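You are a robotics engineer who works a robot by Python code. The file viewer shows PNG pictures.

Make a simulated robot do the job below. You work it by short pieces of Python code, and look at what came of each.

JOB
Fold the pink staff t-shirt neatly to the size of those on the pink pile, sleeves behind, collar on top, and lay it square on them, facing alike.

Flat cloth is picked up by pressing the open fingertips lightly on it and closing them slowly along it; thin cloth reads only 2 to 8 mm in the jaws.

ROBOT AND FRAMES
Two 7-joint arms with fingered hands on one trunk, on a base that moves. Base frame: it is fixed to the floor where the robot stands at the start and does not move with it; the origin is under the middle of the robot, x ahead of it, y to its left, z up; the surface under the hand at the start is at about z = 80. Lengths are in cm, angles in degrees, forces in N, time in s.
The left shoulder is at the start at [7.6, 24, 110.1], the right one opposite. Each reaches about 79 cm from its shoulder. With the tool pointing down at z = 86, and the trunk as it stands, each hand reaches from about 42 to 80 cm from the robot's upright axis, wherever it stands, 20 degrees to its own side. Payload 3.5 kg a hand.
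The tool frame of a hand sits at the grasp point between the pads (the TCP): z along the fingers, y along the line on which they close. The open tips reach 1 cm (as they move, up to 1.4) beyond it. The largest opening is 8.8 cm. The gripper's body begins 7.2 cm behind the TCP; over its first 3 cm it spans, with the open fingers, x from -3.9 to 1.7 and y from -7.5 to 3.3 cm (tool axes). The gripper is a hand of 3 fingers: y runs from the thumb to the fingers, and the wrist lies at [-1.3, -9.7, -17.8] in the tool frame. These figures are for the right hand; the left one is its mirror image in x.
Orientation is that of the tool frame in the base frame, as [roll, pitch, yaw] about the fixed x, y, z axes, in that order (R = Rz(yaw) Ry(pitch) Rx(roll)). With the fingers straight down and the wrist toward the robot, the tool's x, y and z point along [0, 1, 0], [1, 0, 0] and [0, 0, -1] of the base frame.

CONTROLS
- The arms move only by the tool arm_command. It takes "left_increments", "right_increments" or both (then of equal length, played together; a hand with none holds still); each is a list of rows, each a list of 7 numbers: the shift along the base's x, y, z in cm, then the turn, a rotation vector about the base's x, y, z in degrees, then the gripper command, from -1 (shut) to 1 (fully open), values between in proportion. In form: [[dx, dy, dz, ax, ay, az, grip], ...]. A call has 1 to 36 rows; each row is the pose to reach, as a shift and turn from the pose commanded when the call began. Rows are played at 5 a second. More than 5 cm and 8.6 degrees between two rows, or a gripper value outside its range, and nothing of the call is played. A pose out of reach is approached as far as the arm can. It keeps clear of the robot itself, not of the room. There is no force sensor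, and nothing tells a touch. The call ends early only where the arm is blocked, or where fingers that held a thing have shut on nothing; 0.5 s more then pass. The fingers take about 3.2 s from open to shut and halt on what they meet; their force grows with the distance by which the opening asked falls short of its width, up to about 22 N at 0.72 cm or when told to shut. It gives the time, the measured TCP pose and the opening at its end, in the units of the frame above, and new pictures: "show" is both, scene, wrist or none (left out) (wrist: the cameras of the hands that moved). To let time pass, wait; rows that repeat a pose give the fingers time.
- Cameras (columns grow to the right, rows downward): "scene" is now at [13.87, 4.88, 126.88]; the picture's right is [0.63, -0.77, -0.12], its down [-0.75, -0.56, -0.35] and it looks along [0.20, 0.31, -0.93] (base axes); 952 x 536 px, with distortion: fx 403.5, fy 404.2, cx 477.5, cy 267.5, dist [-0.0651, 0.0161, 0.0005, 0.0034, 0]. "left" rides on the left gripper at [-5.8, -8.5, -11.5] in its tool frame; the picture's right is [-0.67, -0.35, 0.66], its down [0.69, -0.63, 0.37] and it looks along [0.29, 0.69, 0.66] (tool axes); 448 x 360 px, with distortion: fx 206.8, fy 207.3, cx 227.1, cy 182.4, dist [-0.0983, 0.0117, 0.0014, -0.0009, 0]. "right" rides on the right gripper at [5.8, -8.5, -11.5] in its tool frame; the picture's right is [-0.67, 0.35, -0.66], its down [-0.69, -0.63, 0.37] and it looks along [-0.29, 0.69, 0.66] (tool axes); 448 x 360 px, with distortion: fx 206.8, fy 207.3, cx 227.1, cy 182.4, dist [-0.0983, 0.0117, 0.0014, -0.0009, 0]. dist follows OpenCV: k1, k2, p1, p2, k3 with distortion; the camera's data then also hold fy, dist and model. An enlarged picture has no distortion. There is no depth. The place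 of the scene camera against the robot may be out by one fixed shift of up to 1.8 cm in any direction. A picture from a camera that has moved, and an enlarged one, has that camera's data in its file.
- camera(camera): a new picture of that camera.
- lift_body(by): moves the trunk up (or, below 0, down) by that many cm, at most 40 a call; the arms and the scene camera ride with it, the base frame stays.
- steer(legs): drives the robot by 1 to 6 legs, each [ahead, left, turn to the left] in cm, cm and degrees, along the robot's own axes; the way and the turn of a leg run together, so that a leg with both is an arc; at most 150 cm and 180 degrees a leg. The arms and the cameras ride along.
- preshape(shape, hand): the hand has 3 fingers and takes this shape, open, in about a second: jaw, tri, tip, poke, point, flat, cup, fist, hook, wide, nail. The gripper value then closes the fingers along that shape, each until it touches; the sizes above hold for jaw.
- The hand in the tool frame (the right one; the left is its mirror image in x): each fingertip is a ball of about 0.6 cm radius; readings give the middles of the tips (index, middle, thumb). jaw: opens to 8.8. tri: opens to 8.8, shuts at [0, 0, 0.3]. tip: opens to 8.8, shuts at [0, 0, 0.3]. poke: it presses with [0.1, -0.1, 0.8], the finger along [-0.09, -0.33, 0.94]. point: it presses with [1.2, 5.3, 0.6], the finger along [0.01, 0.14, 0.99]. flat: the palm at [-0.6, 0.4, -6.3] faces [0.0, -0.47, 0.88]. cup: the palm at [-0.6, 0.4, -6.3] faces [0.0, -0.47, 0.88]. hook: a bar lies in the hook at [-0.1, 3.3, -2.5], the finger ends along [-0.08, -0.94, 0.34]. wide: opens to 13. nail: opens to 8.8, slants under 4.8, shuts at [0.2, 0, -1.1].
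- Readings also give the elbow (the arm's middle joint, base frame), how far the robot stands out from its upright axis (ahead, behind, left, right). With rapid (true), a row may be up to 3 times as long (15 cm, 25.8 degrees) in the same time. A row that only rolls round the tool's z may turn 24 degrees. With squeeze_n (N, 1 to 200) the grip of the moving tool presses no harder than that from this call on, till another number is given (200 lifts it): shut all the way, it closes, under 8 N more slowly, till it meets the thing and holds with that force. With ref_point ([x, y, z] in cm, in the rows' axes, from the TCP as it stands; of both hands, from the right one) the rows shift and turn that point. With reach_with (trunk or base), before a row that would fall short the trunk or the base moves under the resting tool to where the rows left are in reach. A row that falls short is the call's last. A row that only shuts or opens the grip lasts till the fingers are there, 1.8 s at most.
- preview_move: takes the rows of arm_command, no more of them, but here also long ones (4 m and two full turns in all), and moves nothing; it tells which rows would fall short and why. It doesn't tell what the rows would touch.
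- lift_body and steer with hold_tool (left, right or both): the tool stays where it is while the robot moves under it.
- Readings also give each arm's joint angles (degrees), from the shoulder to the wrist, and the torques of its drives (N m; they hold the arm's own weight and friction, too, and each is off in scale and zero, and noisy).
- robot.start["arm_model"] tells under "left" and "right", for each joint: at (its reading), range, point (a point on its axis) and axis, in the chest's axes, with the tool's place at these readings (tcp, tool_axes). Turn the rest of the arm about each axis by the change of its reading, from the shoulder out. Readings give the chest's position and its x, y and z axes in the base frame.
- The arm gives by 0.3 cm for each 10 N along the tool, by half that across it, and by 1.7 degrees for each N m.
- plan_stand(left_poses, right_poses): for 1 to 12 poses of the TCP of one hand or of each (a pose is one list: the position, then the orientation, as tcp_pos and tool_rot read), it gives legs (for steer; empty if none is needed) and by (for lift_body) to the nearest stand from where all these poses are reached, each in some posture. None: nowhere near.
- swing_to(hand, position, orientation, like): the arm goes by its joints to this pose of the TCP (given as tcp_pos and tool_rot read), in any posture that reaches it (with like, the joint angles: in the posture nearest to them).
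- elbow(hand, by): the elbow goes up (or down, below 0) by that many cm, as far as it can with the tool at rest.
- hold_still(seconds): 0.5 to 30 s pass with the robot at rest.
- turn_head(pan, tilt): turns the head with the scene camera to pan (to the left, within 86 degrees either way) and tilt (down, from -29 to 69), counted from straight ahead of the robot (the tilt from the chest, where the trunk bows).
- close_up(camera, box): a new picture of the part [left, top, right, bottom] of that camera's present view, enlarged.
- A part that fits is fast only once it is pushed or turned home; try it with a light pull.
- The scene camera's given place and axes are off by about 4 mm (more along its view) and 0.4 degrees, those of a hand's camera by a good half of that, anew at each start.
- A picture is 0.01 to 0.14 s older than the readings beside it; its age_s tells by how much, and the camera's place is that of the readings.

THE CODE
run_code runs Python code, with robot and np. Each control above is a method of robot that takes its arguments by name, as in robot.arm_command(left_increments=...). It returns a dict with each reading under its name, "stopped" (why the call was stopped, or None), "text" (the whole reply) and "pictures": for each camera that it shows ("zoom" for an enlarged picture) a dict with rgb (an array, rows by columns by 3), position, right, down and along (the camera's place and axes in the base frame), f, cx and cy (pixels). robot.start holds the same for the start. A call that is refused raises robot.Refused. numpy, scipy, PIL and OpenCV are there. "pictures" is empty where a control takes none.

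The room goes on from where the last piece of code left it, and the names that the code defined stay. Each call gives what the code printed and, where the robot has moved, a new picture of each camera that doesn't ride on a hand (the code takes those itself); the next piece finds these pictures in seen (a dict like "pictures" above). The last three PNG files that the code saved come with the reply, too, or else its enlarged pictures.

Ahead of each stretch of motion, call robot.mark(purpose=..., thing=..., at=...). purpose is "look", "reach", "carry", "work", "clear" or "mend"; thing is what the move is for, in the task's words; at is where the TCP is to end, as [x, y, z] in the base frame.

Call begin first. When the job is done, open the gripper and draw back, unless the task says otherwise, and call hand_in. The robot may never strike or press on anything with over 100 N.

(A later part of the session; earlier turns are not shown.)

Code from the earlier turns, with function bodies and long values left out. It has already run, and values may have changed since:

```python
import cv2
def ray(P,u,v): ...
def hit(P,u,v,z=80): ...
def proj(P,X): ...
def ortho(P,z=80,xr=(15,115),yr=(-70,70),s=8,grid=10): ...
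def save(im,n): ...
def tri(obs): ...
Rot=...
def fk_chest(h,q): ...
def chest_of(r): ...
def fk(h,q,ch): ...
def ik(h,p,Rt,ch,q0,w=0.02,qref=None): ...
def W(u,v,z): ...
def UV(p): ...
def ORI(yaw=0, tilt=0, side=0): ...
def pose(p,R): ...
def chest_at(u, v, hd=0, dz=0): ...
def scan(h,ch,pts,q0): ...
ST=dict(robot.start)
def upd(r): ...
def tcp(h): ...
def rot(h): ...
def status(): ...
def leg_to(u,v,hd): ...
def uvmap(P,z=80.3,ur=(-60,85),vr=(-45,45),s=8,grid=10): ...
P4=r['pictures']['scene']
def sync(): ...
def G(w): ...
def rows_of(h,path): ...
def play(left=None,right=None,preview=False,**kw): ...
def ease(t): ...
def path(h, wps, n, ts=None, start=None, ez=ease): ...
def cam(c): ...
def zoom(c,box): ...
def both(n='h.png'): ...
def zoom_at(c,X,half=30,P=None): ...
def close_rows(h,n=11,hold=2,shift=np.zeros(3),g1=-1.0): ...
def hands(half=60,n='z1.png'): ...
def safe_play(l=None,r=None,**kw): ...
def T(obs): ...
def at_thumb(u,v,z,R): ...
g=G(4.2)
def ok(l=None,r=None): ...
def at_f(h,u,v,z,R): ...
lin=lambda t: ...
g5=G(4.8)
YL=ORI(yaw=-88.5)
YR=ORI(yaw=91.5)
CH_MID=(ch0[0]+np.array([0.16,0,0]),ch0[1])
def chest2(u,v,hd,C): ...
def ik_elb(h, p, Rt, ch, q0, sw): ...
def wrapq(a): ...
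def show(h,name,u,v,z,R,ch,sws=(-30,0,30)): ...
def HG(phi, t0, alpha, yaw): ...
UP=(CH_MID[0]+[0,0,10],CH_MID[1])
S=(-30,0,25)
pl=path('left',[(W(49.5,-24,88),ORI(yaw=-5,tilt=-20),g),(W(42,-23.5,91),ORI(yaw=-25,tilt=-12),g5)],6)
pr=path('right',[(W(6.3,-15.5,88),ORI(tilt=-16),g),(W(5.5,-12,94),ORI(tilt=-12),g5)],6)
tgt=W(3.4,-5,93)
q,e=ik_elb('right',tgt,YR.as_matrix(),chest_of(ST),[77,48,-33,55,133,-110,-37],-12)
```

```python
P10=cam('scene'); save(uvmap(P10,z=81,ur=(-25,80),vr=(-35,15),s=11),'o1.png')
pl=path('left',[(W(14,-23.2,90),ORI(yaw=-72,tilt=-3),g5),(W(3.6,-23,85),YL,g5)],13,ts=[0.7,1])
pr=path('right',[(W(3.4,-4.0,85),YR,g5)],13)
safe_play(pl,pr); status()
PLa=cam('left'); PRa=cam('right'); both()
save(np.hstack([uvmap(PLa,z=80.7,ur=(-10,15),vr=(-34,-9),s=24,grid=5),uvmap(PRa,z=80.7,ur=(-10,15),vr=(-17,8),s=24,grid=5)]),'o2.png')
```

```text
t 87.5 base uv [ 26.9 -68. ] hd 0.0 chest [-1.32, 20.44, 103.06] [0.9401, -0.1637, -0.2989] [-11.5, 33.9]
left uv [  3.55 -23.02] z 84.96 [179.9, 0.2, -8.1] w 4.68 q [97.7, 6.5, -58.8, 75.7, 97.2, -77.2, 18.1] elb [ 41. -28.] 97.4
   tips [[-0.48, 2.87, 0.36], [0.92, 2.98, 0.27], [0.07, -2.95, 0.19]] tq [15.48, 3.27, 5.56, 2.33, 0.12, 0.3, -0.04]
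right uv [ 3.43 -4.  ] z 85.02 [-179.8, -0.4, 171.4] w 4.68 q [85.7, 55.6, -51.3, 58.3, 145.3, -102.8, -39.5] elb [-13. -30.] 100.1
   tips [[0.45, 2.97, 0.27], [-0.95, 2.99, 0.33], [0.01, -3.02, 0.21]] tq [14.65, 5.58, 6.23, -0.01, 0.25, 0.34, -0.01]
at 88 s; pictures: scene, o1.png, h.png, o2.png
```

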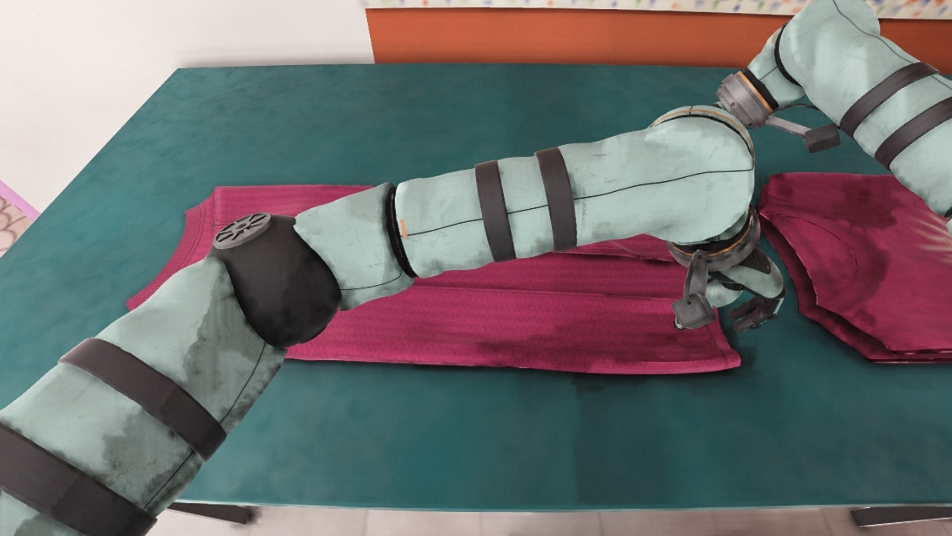

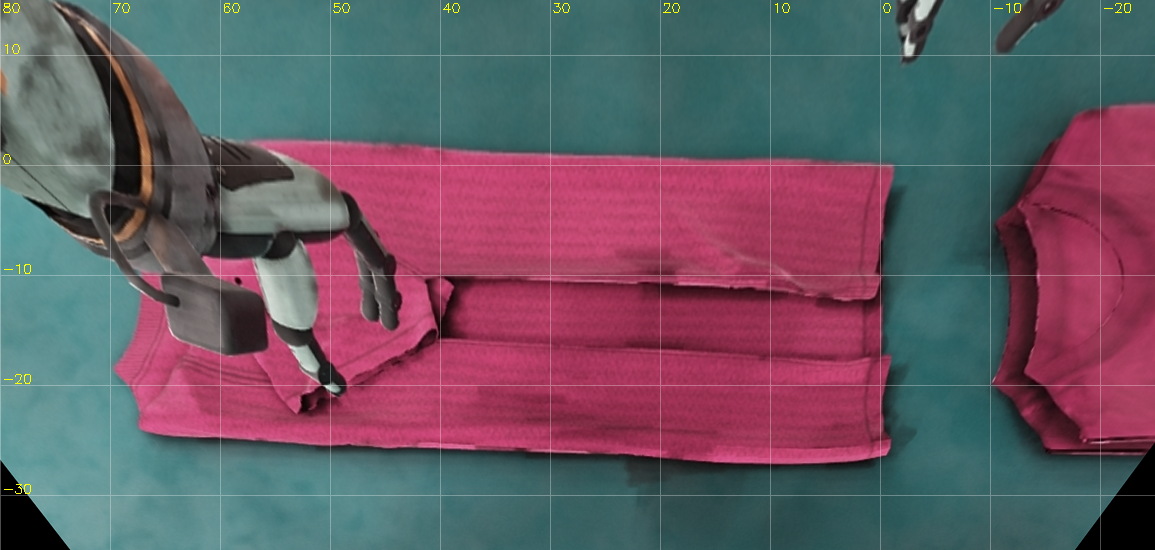

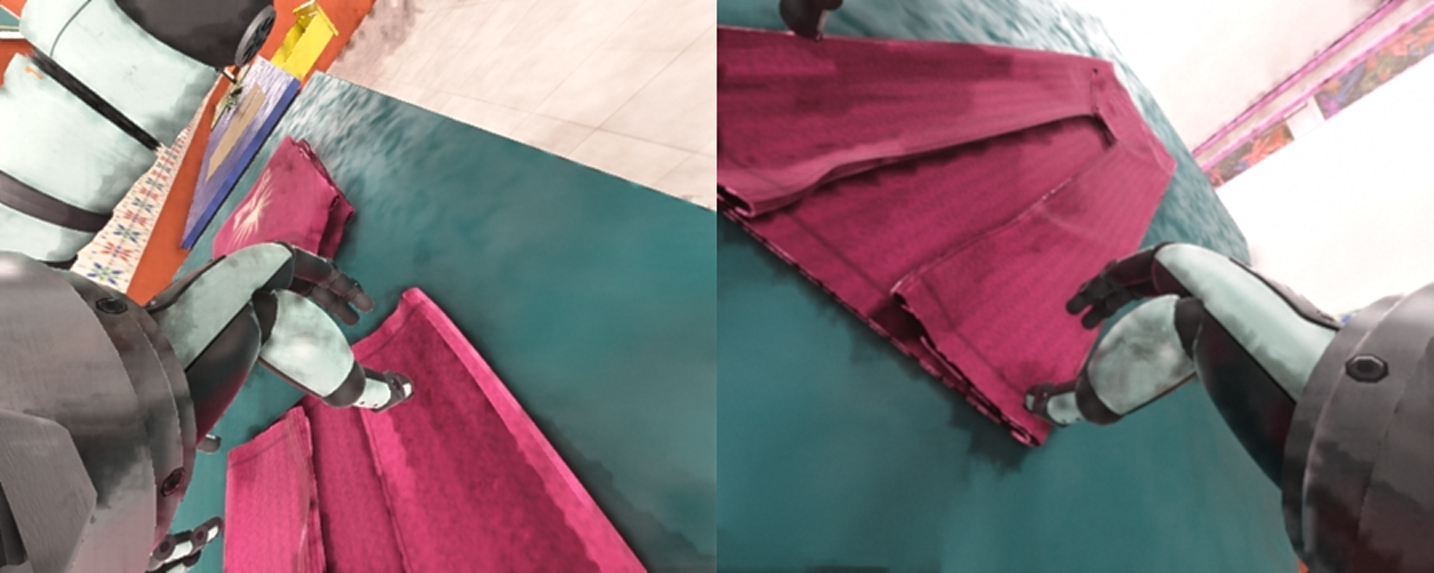

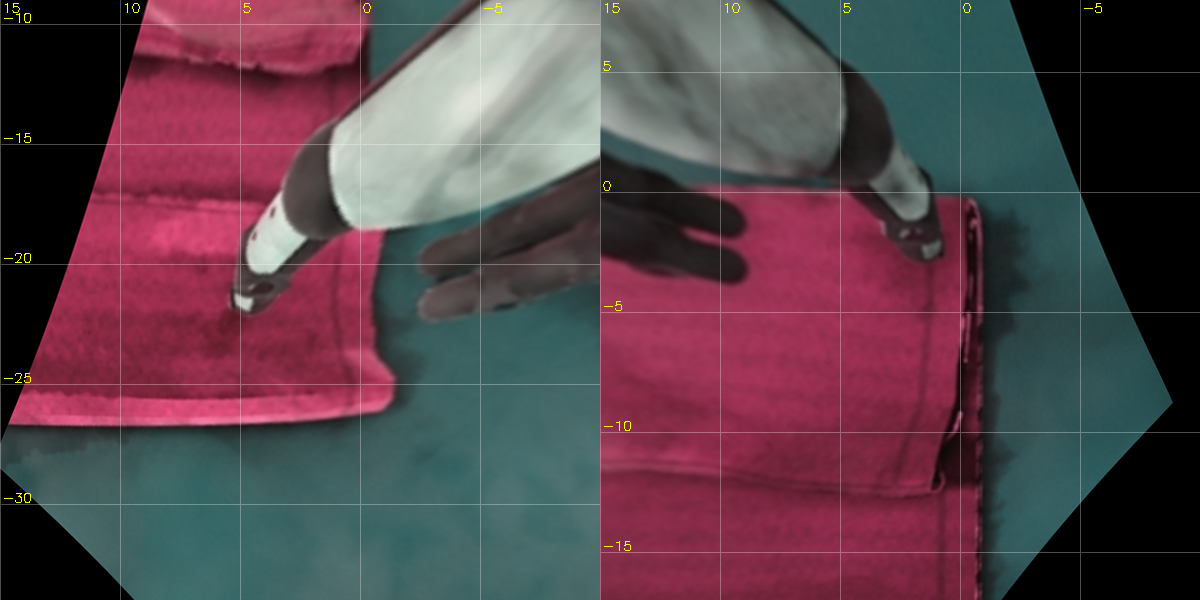

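```python
pl=path('left',[(W(3.6,-22.8,82.6),YL,g5),(W(3.6,-22.8,81.2),YL,g5)],6,ts=[0.5,1])
pr=path('right',[(W(3.6,-4.0,82.6),YR,g5),(W(3.6,-4.0,81.2),YR,g5)],6,ts=[0.5,1])
safe_play(pl,pr); status()
if all(81.3<tcp(h)[2]<81.7 for h in ('left','right')):
    robot.mark(purpose="work", thing="pinch the hem corners of the pink staff t-shirt", at=tcp('right').tolist())
    play(close_rows('left',n=12),close_rows('right',n=12)); status()
hands(80)
```

```text
t 89.1 base uv [ 26.9 -68. ] hd 0.0 chest [-1.4, 20.48, 103.09] [0.9405, -0.1639, -0.2977] [-11.5, 33.9]
left uv [  3.56 -22.83] z 81.37 [179.7, 0.2, -8.0] w 4.73 q [93.7, 5.4, -60.5, 74.3, 93.4, -73.9, 15.0] elb [ 41. -28.] 95.1
   tips [[-0.45, 2.98, 0.28], [1.03, 3.07, 0.3], [0.07, -2.95, 0.19]] tq [12.41, 2.31, 2.81, 2.17, 0.19, -0.29, -0.11]
right uv [ 3.63 -4.04] z 81.43 [-179.8, -0.3, 171.4] w 4.76 q [82.1, 53.6, -50.6, 57.6, 141.8, -99.4, -43.2] elb [-12. -31.] 98.2
   tips [[0.45, 2.97, 0.27], [-1.0, 3.05, 0.31], [-0.03, -3.08, 0.22]] tq [12.78, 4.5, 4.8, -0.13, 0.05, 0.02, -0.03]
t 93.3 base uv [ 26.9 -68. ] hd 0.0 chest [-1.39, 20.5, 103.07] [0.9404, -0.1639, -0.298] [-11.5, 33.9]
left uv [  3.6 -22.8] z 81.36 [179.8, 0.2, -8.0] w 0.83 q [93.7, 5.4, -60.5, 74.3, 93.5, -74.0, 15.1] elb [ 41. -28.] 95.1
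   tips [[-0.63, 0.92, 0.42], [0.79, 0.88, 0.22], [-0.11, -0.56, 0.11]] tq [12.78, 1.29, 3.3, 2.41, 0.22, -0.13, -0.06]
right uv [ 3.63 -4.08] z 81.43 [-179.8, -0.3, 171.4] w 0.78 q [82.0, 53.7, -50.6, 57.7, 141.9, -99.4, -43.1] elb [-12. -31.] 98.1
   tips [[0.44, 0.97, 0.27], [-0.82, 1.03, 0.34], [0.06, -0.48, 0.12]] tq [11.99, 6.31, 4.82, -0.15, -0.25, 0.05, -0.05]
at 94 s; pictures: scene, z1.png
```

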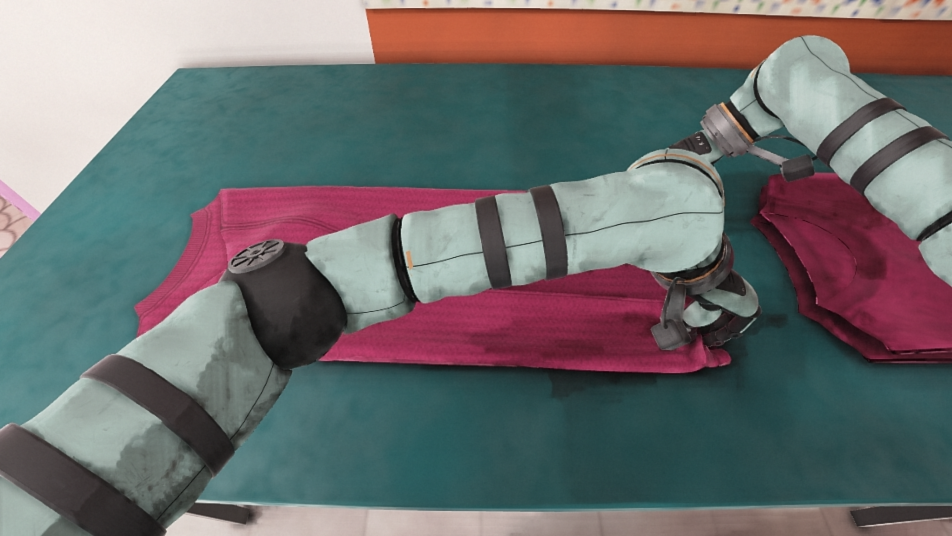

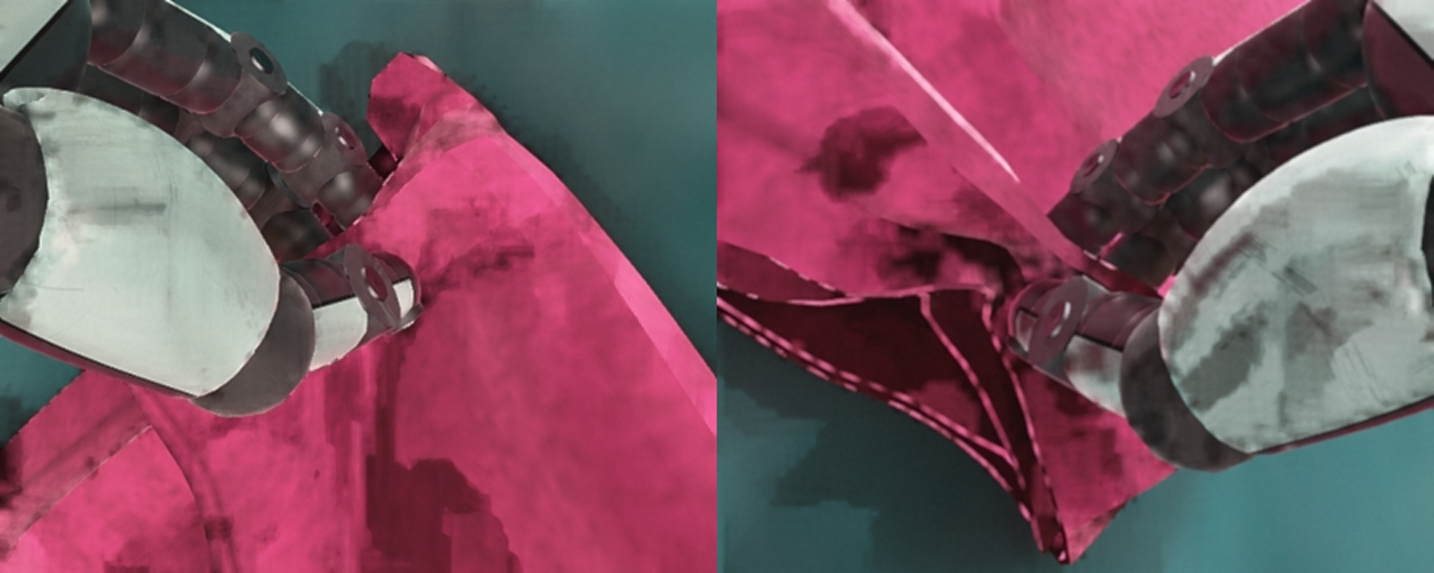

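```python
def gam(im,gm=0.65): return (255*(im/255.)**gm).astype('u1')
def big(Z,f=2,gm=0.7): return cv2.resize(gam(Z['rgb'],gm),None,fx=f,fy=f,interpolation=cv2.INTER_CUBIC)
ZA=zoom('left',[0,0,448,360]); ZB=zoom('right',[60,130,300,323])
save(big(ZA),'z1.png'); save(big(ZB),'z2.png')
ZS=zoom('scene',[640,290,780,385]); save(ZS['rgb'],'z3.png')
```

```text
at 96 s; pictures: z1.png, z2.png, z3.png
```

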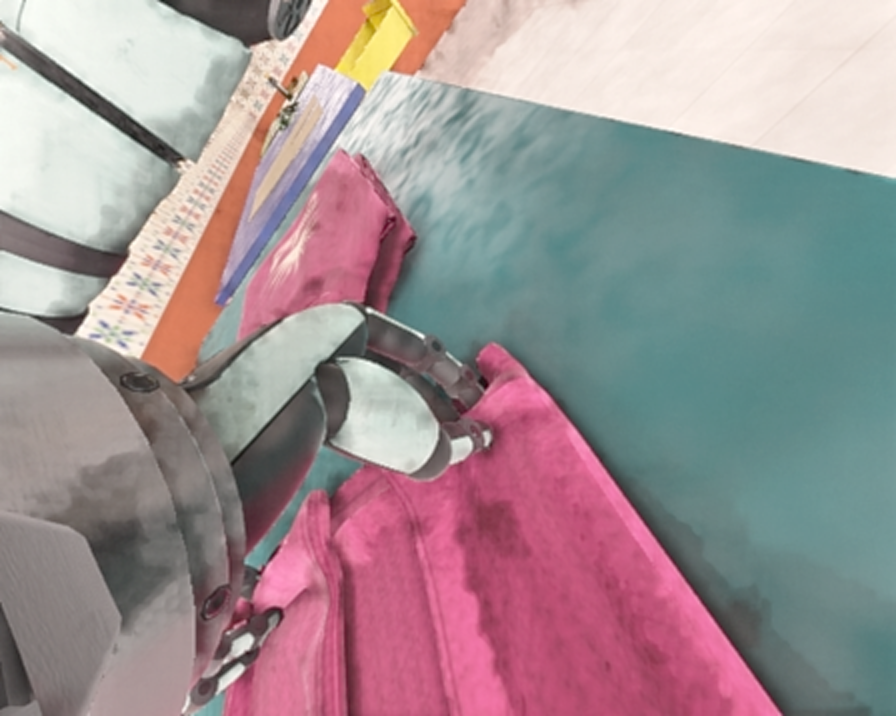

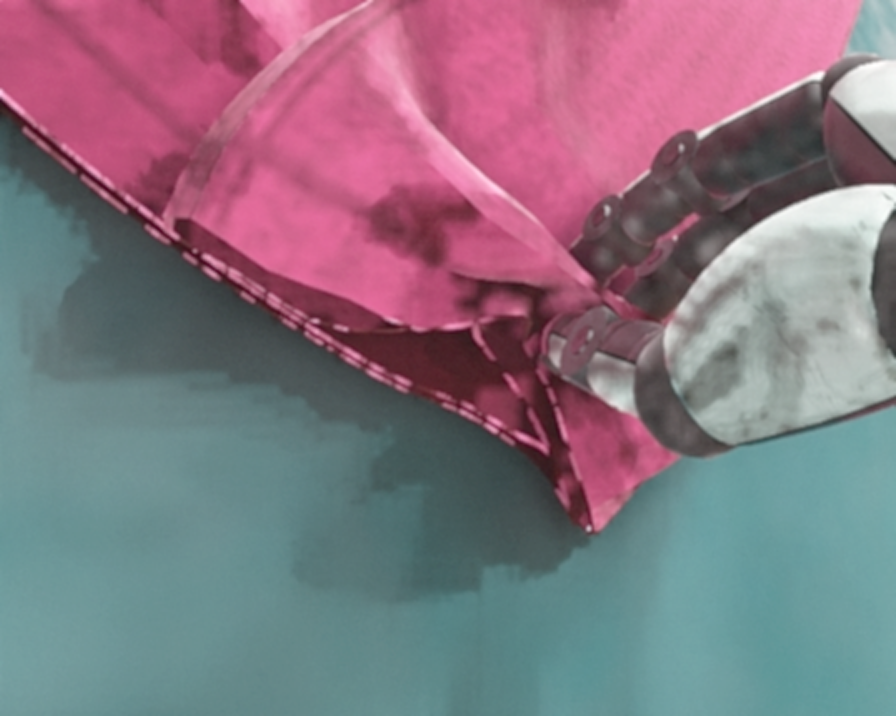

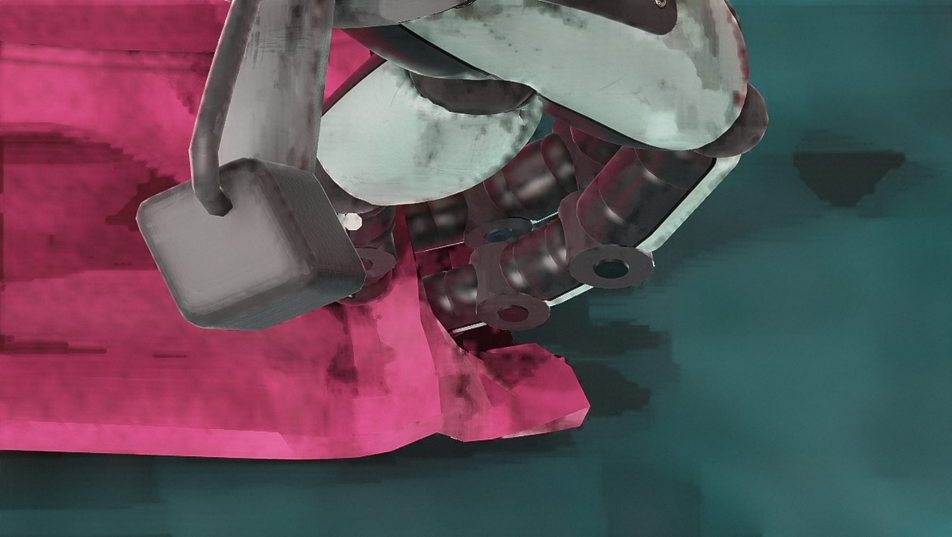

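```python
robot.mark(purpose="work", thing="fold the hem of the pink staff t-shirt up to the shoulders", at=W(60,-3,84).tolist())
pl=path('left',[(W(4.2,-23.0,85),YL,-1),(W(8,-23.3,91),YL,-1)],9)
pr=path('right',[(W(4.2,-3.7,85),YR,-1),(W(8,-3.0,91),YR,-1)],9)
safe_play(pl,pr); status()
a,b=both()
ZB=zoom('right',[60,130,330,347]); ZA=zoom('left',[120,130,390,347]); save(np.hstack([big(ZA,1.6),big(ZB,1.6)]),'z2.png')
```

```text
t 98.7 base uv [ 26.9 -68. ] hd 0.0 chest [-1.31, 20.46, 103.05] [0.9401, -0.1638, -0.299] [-11.5, 33.9]
left uv [  8.   -23.33] z 90.99 [179.9, 0.2, -8.1] w 0.26 q [101.2, 15.8, -55.6, 86.4, 105.3, -83.3, 24.5] elb [ 45. -26.] 100.6
   tips [[-0.29, 0.81, 0.34], [1.01, 0.69, 0.31], [0.11, -0.61, 0.22]] tq [16.5, 2.85, 5.38, 1.89, 0.25, 0.3, -0.02]
right uv [ 8.05 -3.07] z 91.05 [-179.8, -0.4, 171.4] w 0.39 q [94.1, 51.4, -51.5, 55.7, 146.6, -107.1, -30.8] elb [-10. -29.] 103.0
   tips [[0.55, 0.96, 0.28], [-1.04, 0.86, 0.31], [0.2, -0.57, 0.19]] tq [15.57, 5.64, 6.28, -0.37, 0.25, 0.32, -0.1]
at 99 s; pictures: scene, h.png, z2.png
```

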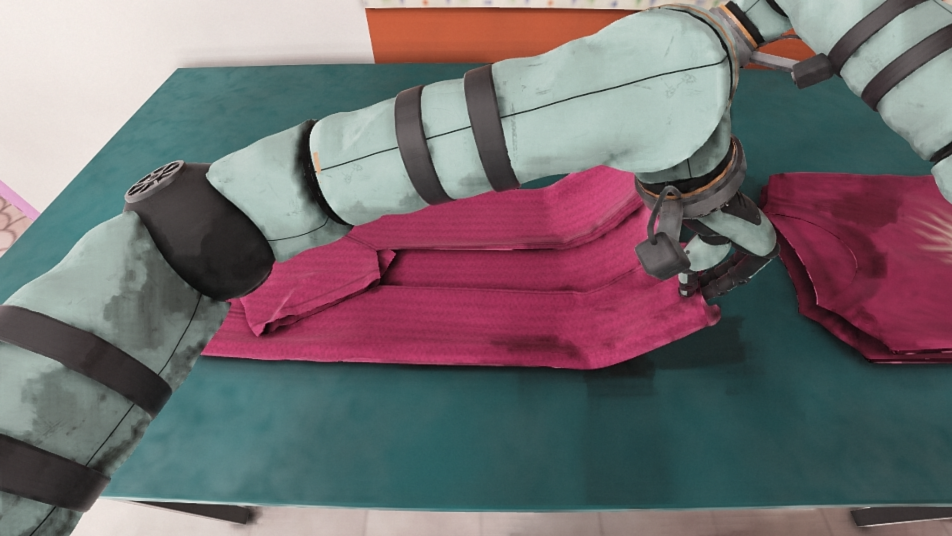

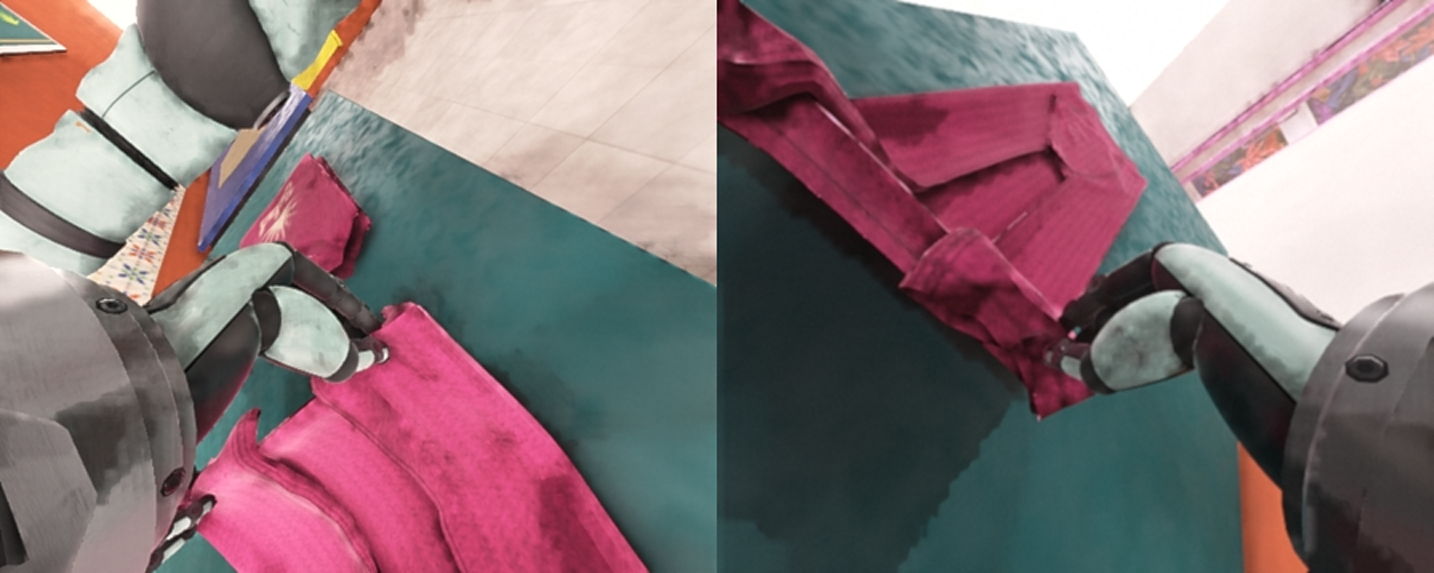

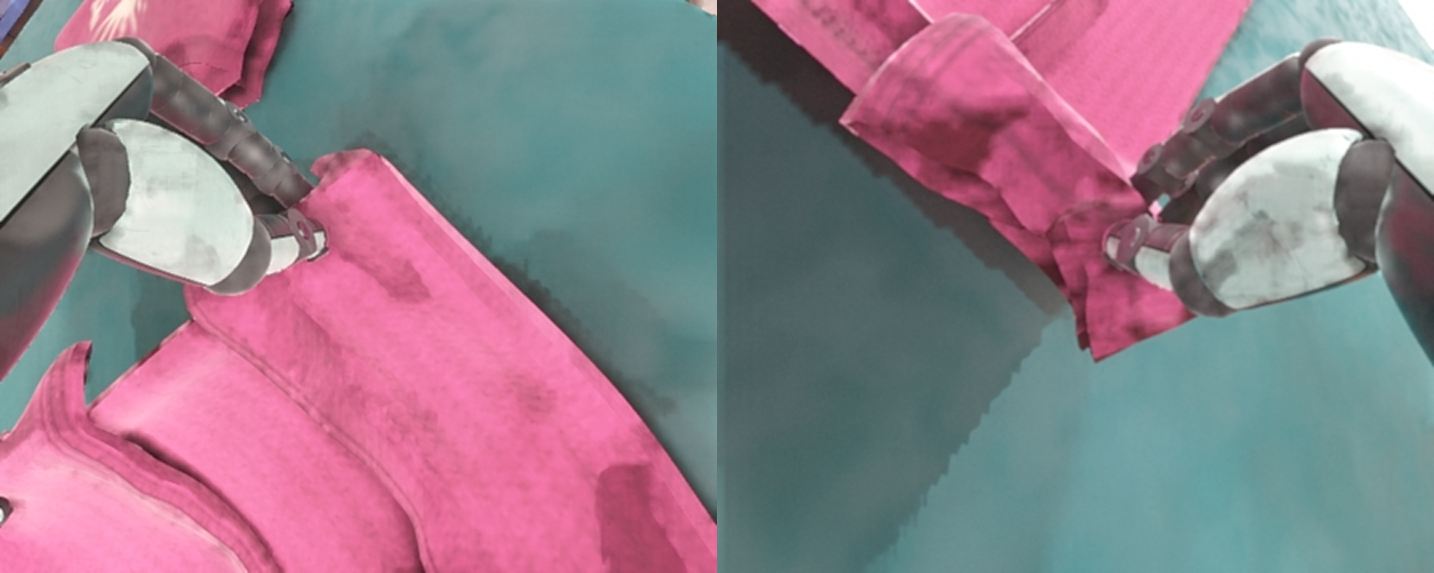

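```python
pl=path('left',[(W(12.5,-23.3,97),ORI(yaw=-88.5,tilt=2),-1),(W(18,-23.2,101.5),ORI(yaw=-88.5,tilt=5),-1)],7)
pr=path('right',[(W(12.5,-3.0,97),ORI(yaw=91.5,tilt=-4),-1),(W(18,-2.9,101.5),ORI(yaw=91.5,tilt=-10),-1)],7)
safe_play(pl,pr)
r=upd(robot.steer(legs=[[1.2,27,0]])); sync(); status()
a,b=both()
P11=cam('scene'); save(uvmap(P11,z=80.8,ur=(15,85),vr=(-35,15),s=14),'o1.png')
```

```text
t 103.3 base uv [ 54.2 -66.7] hd -0.1 chest [4.49, 47.06, 103.05] [0.94, -0.1642, -0.299] [-11.6, 33.9]
left uv [ 45.14 -22.05] z 101.49 [175.0, -0.1, -8.4] w 0.26 q [103.6, 35.0, -45.7, 100.3, 121.9, -88.9, 26.5] elb [ 82. -25.] 105.2
   tips [[-0.29, 0.81, 0.34], [1.01, 0.69, 0.31], [0.11, -0.61, 0.22]] tq [15.72, 4.3, 5.78, 0.84, 0.27, 0.47, -0.02]
right uv [45.17 -1.76] z 101.58 [-169.9, 0.0, 171.1] w 0.29 q [115.3, 36.1, -58.2, 40.3, 147.5, -118.9, -15.3] elb [ 28. -25.] 110.9
   tips [[0.25, 0.86, 0.41], [-0.93, 0.84, 0.32], [0.08, -0.62, 0.21]] tq [16.16, 4.29, 4.87, -0.24, 0.0, 0.36, -0.08]
at 104 s; pictures: scene, h.png, o1.png
```

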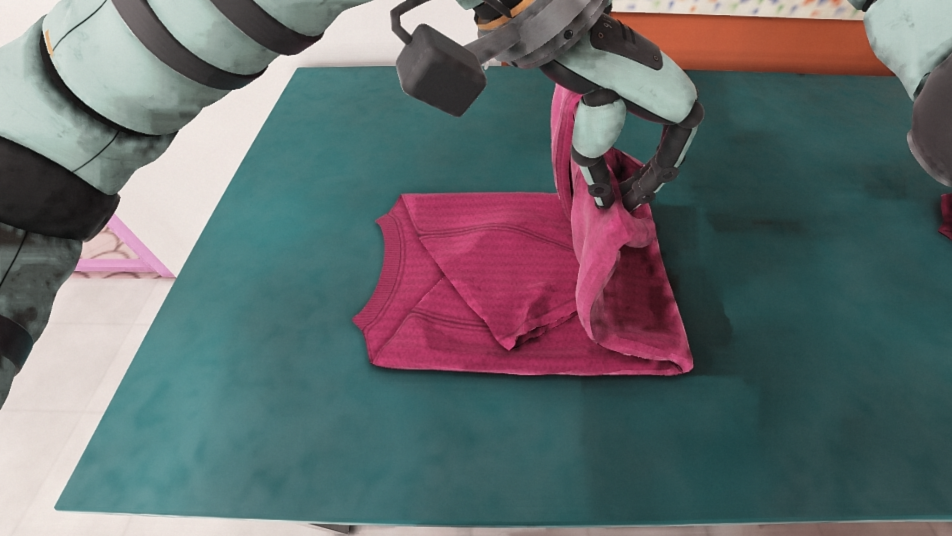

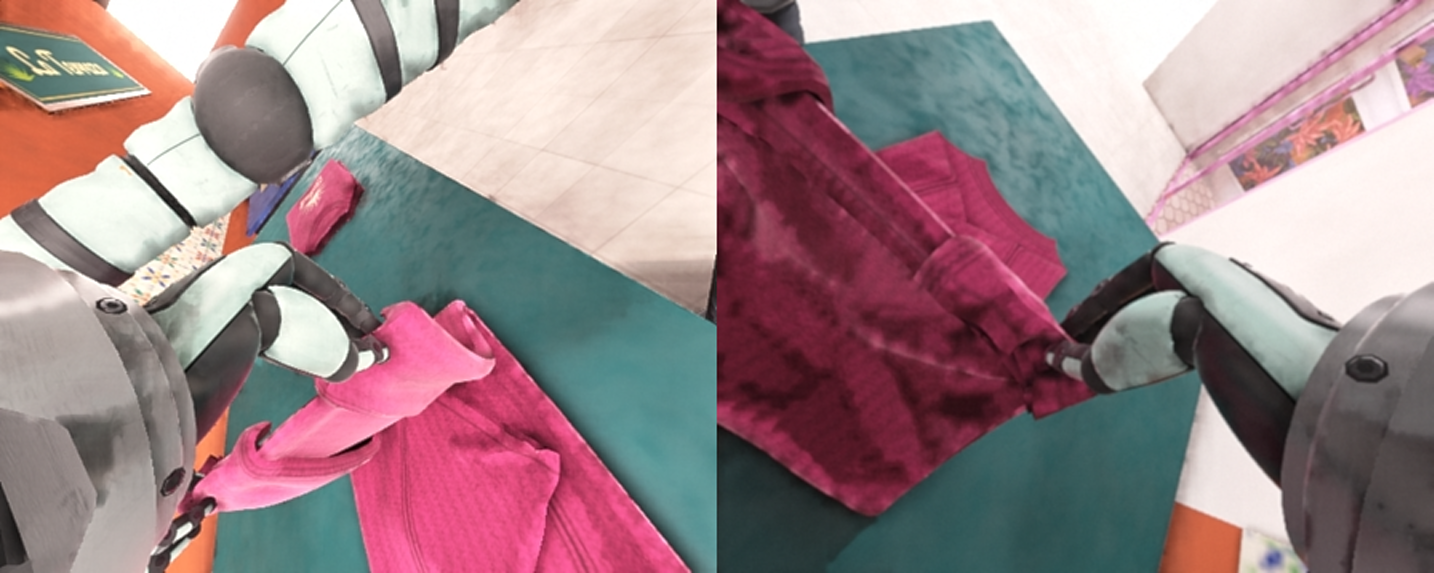

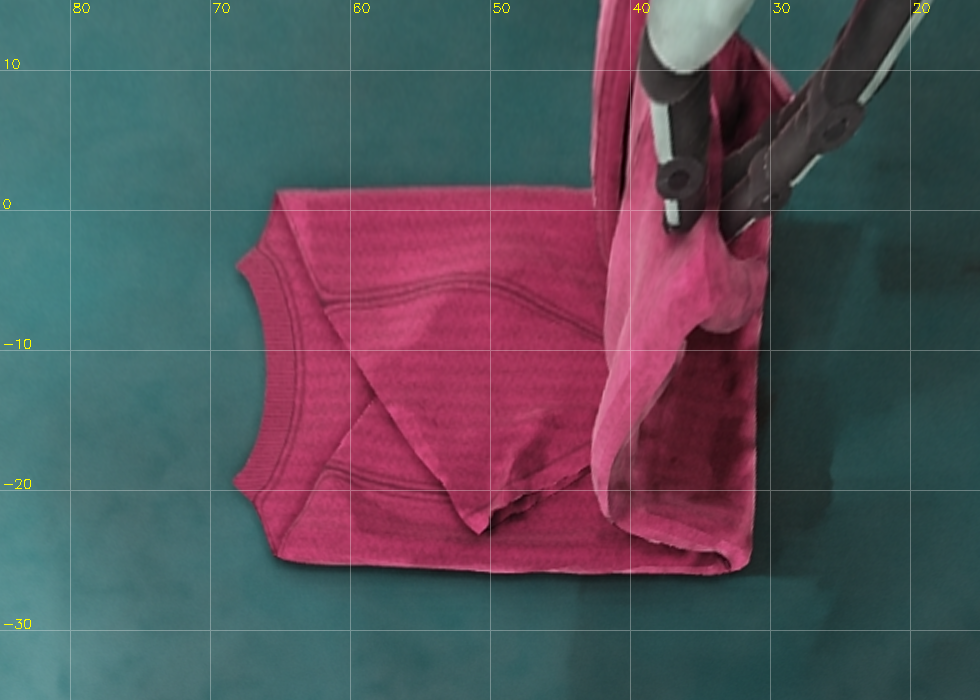

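```python
pl=path('left',[(W(52.5,-21.8,93.5),ORI(yaw=-89,tilt=15),-1),(W(58.6,-21.7,84.8),ORI(yaw=-89,tilt=26),-1)],14)
pr=path('right',[(W(52.5,-2.2,93.5),ORI(yaw=91,tilt=-22),-1),(W(58.6,-2.3,84.8),ORI(yaw=91,tilt=-32),-1)],14)
print(ok(pl,pr))
safe_play(pl,pr); status()
a,b=both()
P11=cam('scene'); save(uvmap(P11,z=81,ur=(15,85),vr=(-35,15),s=14),'o1.png')
```

```text
(False, 'right hand would fall short: row 11, 12, 13, 14 (row 11: the arm is stretched; short by 0.9 cm and 1.0 degrees; no clear posture reaches the last pose from here; it does with the base 7.1 cm ahead and 7.1 to the left; it does with the tool turned by [18.0, -21.0, 11.0] degrees about the base axes; with reach_with the robot looks for a place from which the rows are in reach)')
right hand would fall short: row 11, 12, 13, 14 (row 11: the arm is stretched; short by 0.9 cm and 1.0 degrees; no clear posture reaches the last pose from here; it does with the base 7.1 cm ahead and 7.1 to the left; it does with the tool turned by [18.0, -21.0, 11.0] degrees about the base axes; with reach_with the robot looks for a place from which the rows are in reach)
left fingertips at the last pose, as now bent (base frame): [[43.2, 43.9, 84.9], [44.5, 43.8, 84.8], [43.8, 45.2, 84.3]]
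right fingertips at the last pose, as now bent (base frame): [[62.5, 41.9, 83.9], [63.7, 41.7, 84.1], [62.6, 40.7, 84.9]]
Traceback (most recent call last):
  File "code45", line 5, in <module>
    safe_play(pl,pr); status()
    ~~~~~~~~~^^^^^^^
  File "code16", line 9, in safe_play
    print(t); raise RuntimeError('not reachable')
              ^^^^^^^^^^^^^^^^^^^^^^^^^^^^^^^^^^^
RuntimeError: not reachable
at 104 s; pictures: scene
```

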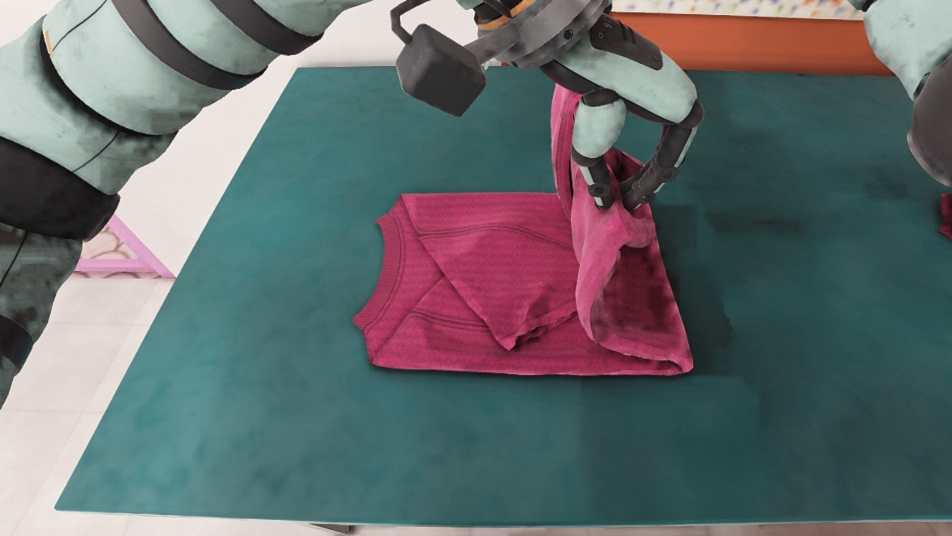

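```python
pl=path('left',[(W(52.5,-21.8,93.5),ORI(yaw=-89,tilt=10),-1),(W(58.6,-21.7,84.8),ORI(yaw=-89,tilt=12),-1)],14)
pr=path('right',[(W(52.5,-2.2,93.5),ORI(yaw=91,tilt=-10),-1),(W(58.6,-2.3,84.8),ORI(yaw=91,tilt=-8),-1)],14)
ex_l=[(W(66,-21.7,83),ORI(yaw=-89,tilt=-18),0)]; ex_r=[(W(68,-2.5,82.8),ORI(yaw=91,tilt=15),0)]
o=ok(pl+ex_l,pr+ex_r); print(o)
if o[0]:
    safe_play(pl,pr); status()
    a,b=both()
    P11=cam('scene'); save(uvmap(P11,z=81,ur=(15,85),vr=(-35,15),s=14),'o1.png')
```

```text
(True, 'every row is in reach')
t 107.5 base uv [ 54.2 -66.7] hd -0.1 chest [4.47, 47.07, 103.06] [0.94, -0.1644, -0.2988] [-11.6, 33.9]
left uv [ 58.61 -21.7 ] z 84.77 [168.3, 0.1, -8.8] w 0.26 q [62.6, 51.3, -35.2, 118.8, 112.8, -77.7, 0.4] elb [ 96. -34.] 90.5
   tips [[-0.29, 0.81, 0.34], [1.01, 0.69, 0.31], [0.11, -0.61, 0.22]] tq [12.9, 5.71, 5.1, 2.21, 0.25, 0.35, -0.01]
right uv [58.54 -2.31] z 84.76 [-172.0, 0.3, 171.2] w 0.29 q [102.8, 18.3, -58.8, 39.4, 125.2, -91.7, -24.8] elb [ 35. -25.] 101.7
   tips [[0.25, 0.86, 0.41], [-0.92, 0.73, 0.32], [-0.04, -0.69, 0.23]] tq [16.26, 4.16, 5.07, 0.4, 0.18, 0.36, -0.01]
at 108 s; pictures: scene, h.png, o1.png
```

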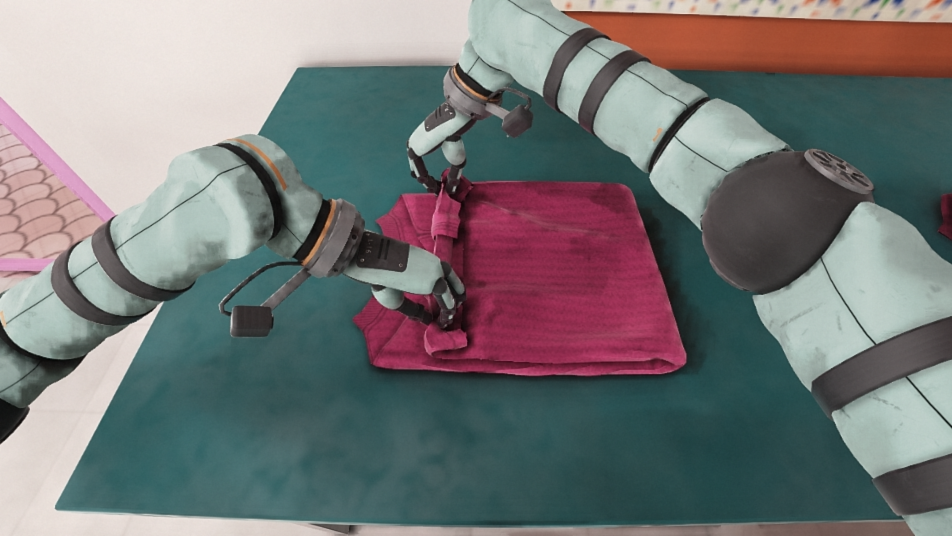

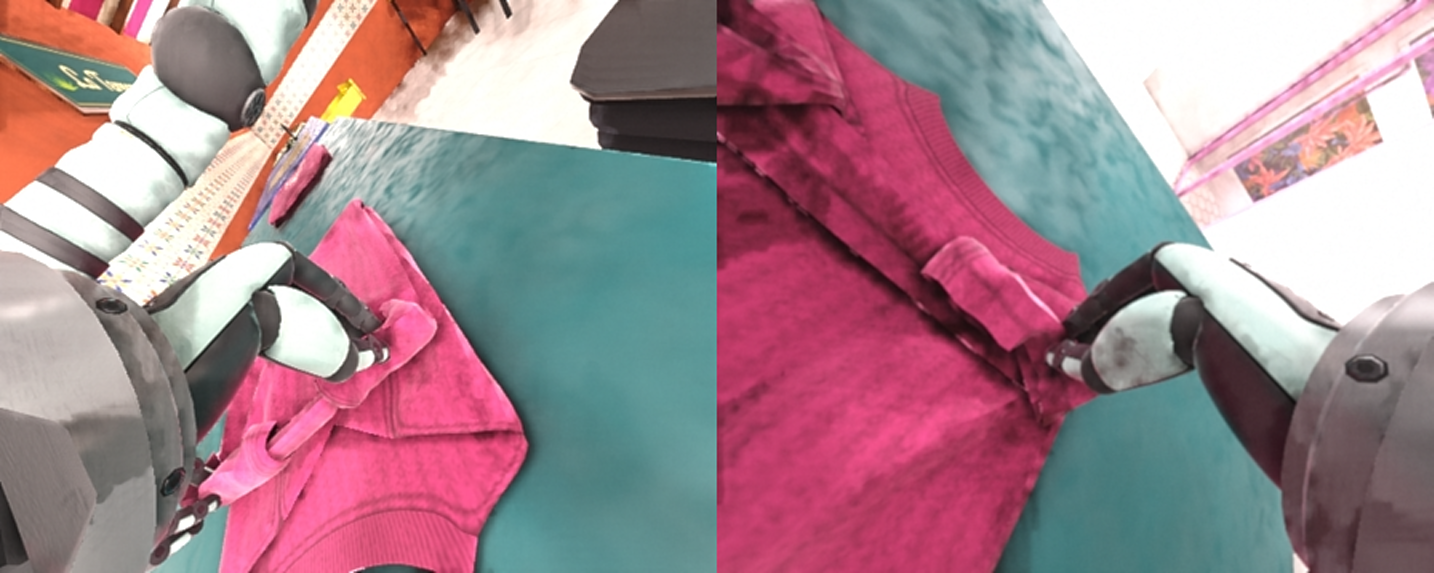

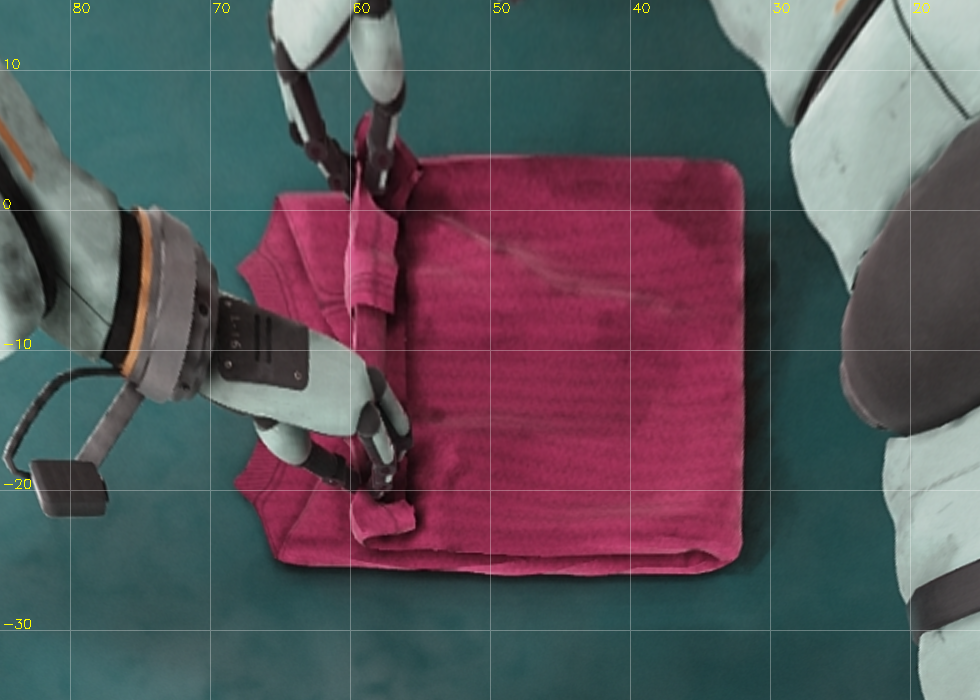

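```python
YL2=lambda t:ORI(yaw=-89,tilt=t); YR2=lambda t:ORI(yaw=91,tilt=t)
pl=path('left',[(W(58.9,-21.8,83.5),YL2(6),-1)],3); pr=path('right',[(W(58.9,-2.4,83.5),YR2(-4),-1)],3)
pl+=path('left',[(W(58.9,-21.8,83.8),YL2(-3),G(2)),(W(57.2,-21.6,86.6),YL2(-18),g)],9,start=pl[-1],ts=[0.5,1],ez=lin)
pr+=path('right',[(W(58.9,-2.4,83.8),YR2(3),G(2)),(W(57.2,-2.6,86.3),YR2(13),g)],9,start=pr[-1],ts=[0.5,1],ez=lin)
safe_play(pl,pr); status()
ZA,ZB=hands(110)
ZS1=zoom('scene',[340,160,720,390]); save(ZS1['rgb'],'z2.png')
P11=cam('scene'); save(uvmap(P11,z=82.3,ur=(15,85),vr=(-35,15),s=14),'o1.png')
```

```text
t 111.4 base uv [ 54.2 -66.7] hd -0.1 chest [4.49, 47.04, 103.03] [0.9399, -0.1643, -0.2992] [-11.6, 33.9]
left uv [ 57.15 -21.63] z 86.62 [-162.1, 0.0, -8.8] w 4.11 q [92.0, 45.7, -57.2, 111.2, 120.8, -99.8, 25.8] elb [ 88. -27.] 100.6
   tips [[-0.5, 2.7, 0.33], [0.91, 2.65, 0.24], [0.0, -2.7, 0.16]] tq [13.93, 4.74, 5.86, 1.12, 0.06, 0.23, -0.07]
right uv [57.08 -2.62] z 86.31 [167.1, 0.2, 171.2] w 3.98 q [92.1, 29.1, -50.1, 54.4, 131.6, -80.7, -33.3] elb [ 28. -25.] 98.0
   tips [[0.55, 2.6, 0.26], [-0.98, 2.59, 0.39], [-0.11, -2.66, 0.28]] tq [16.35, 3.42, 5.93, 0.48, 0.34, 0.32, -0.02]
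at 112 s; pictures: scene, z1.png, z2.png, o1.png
```

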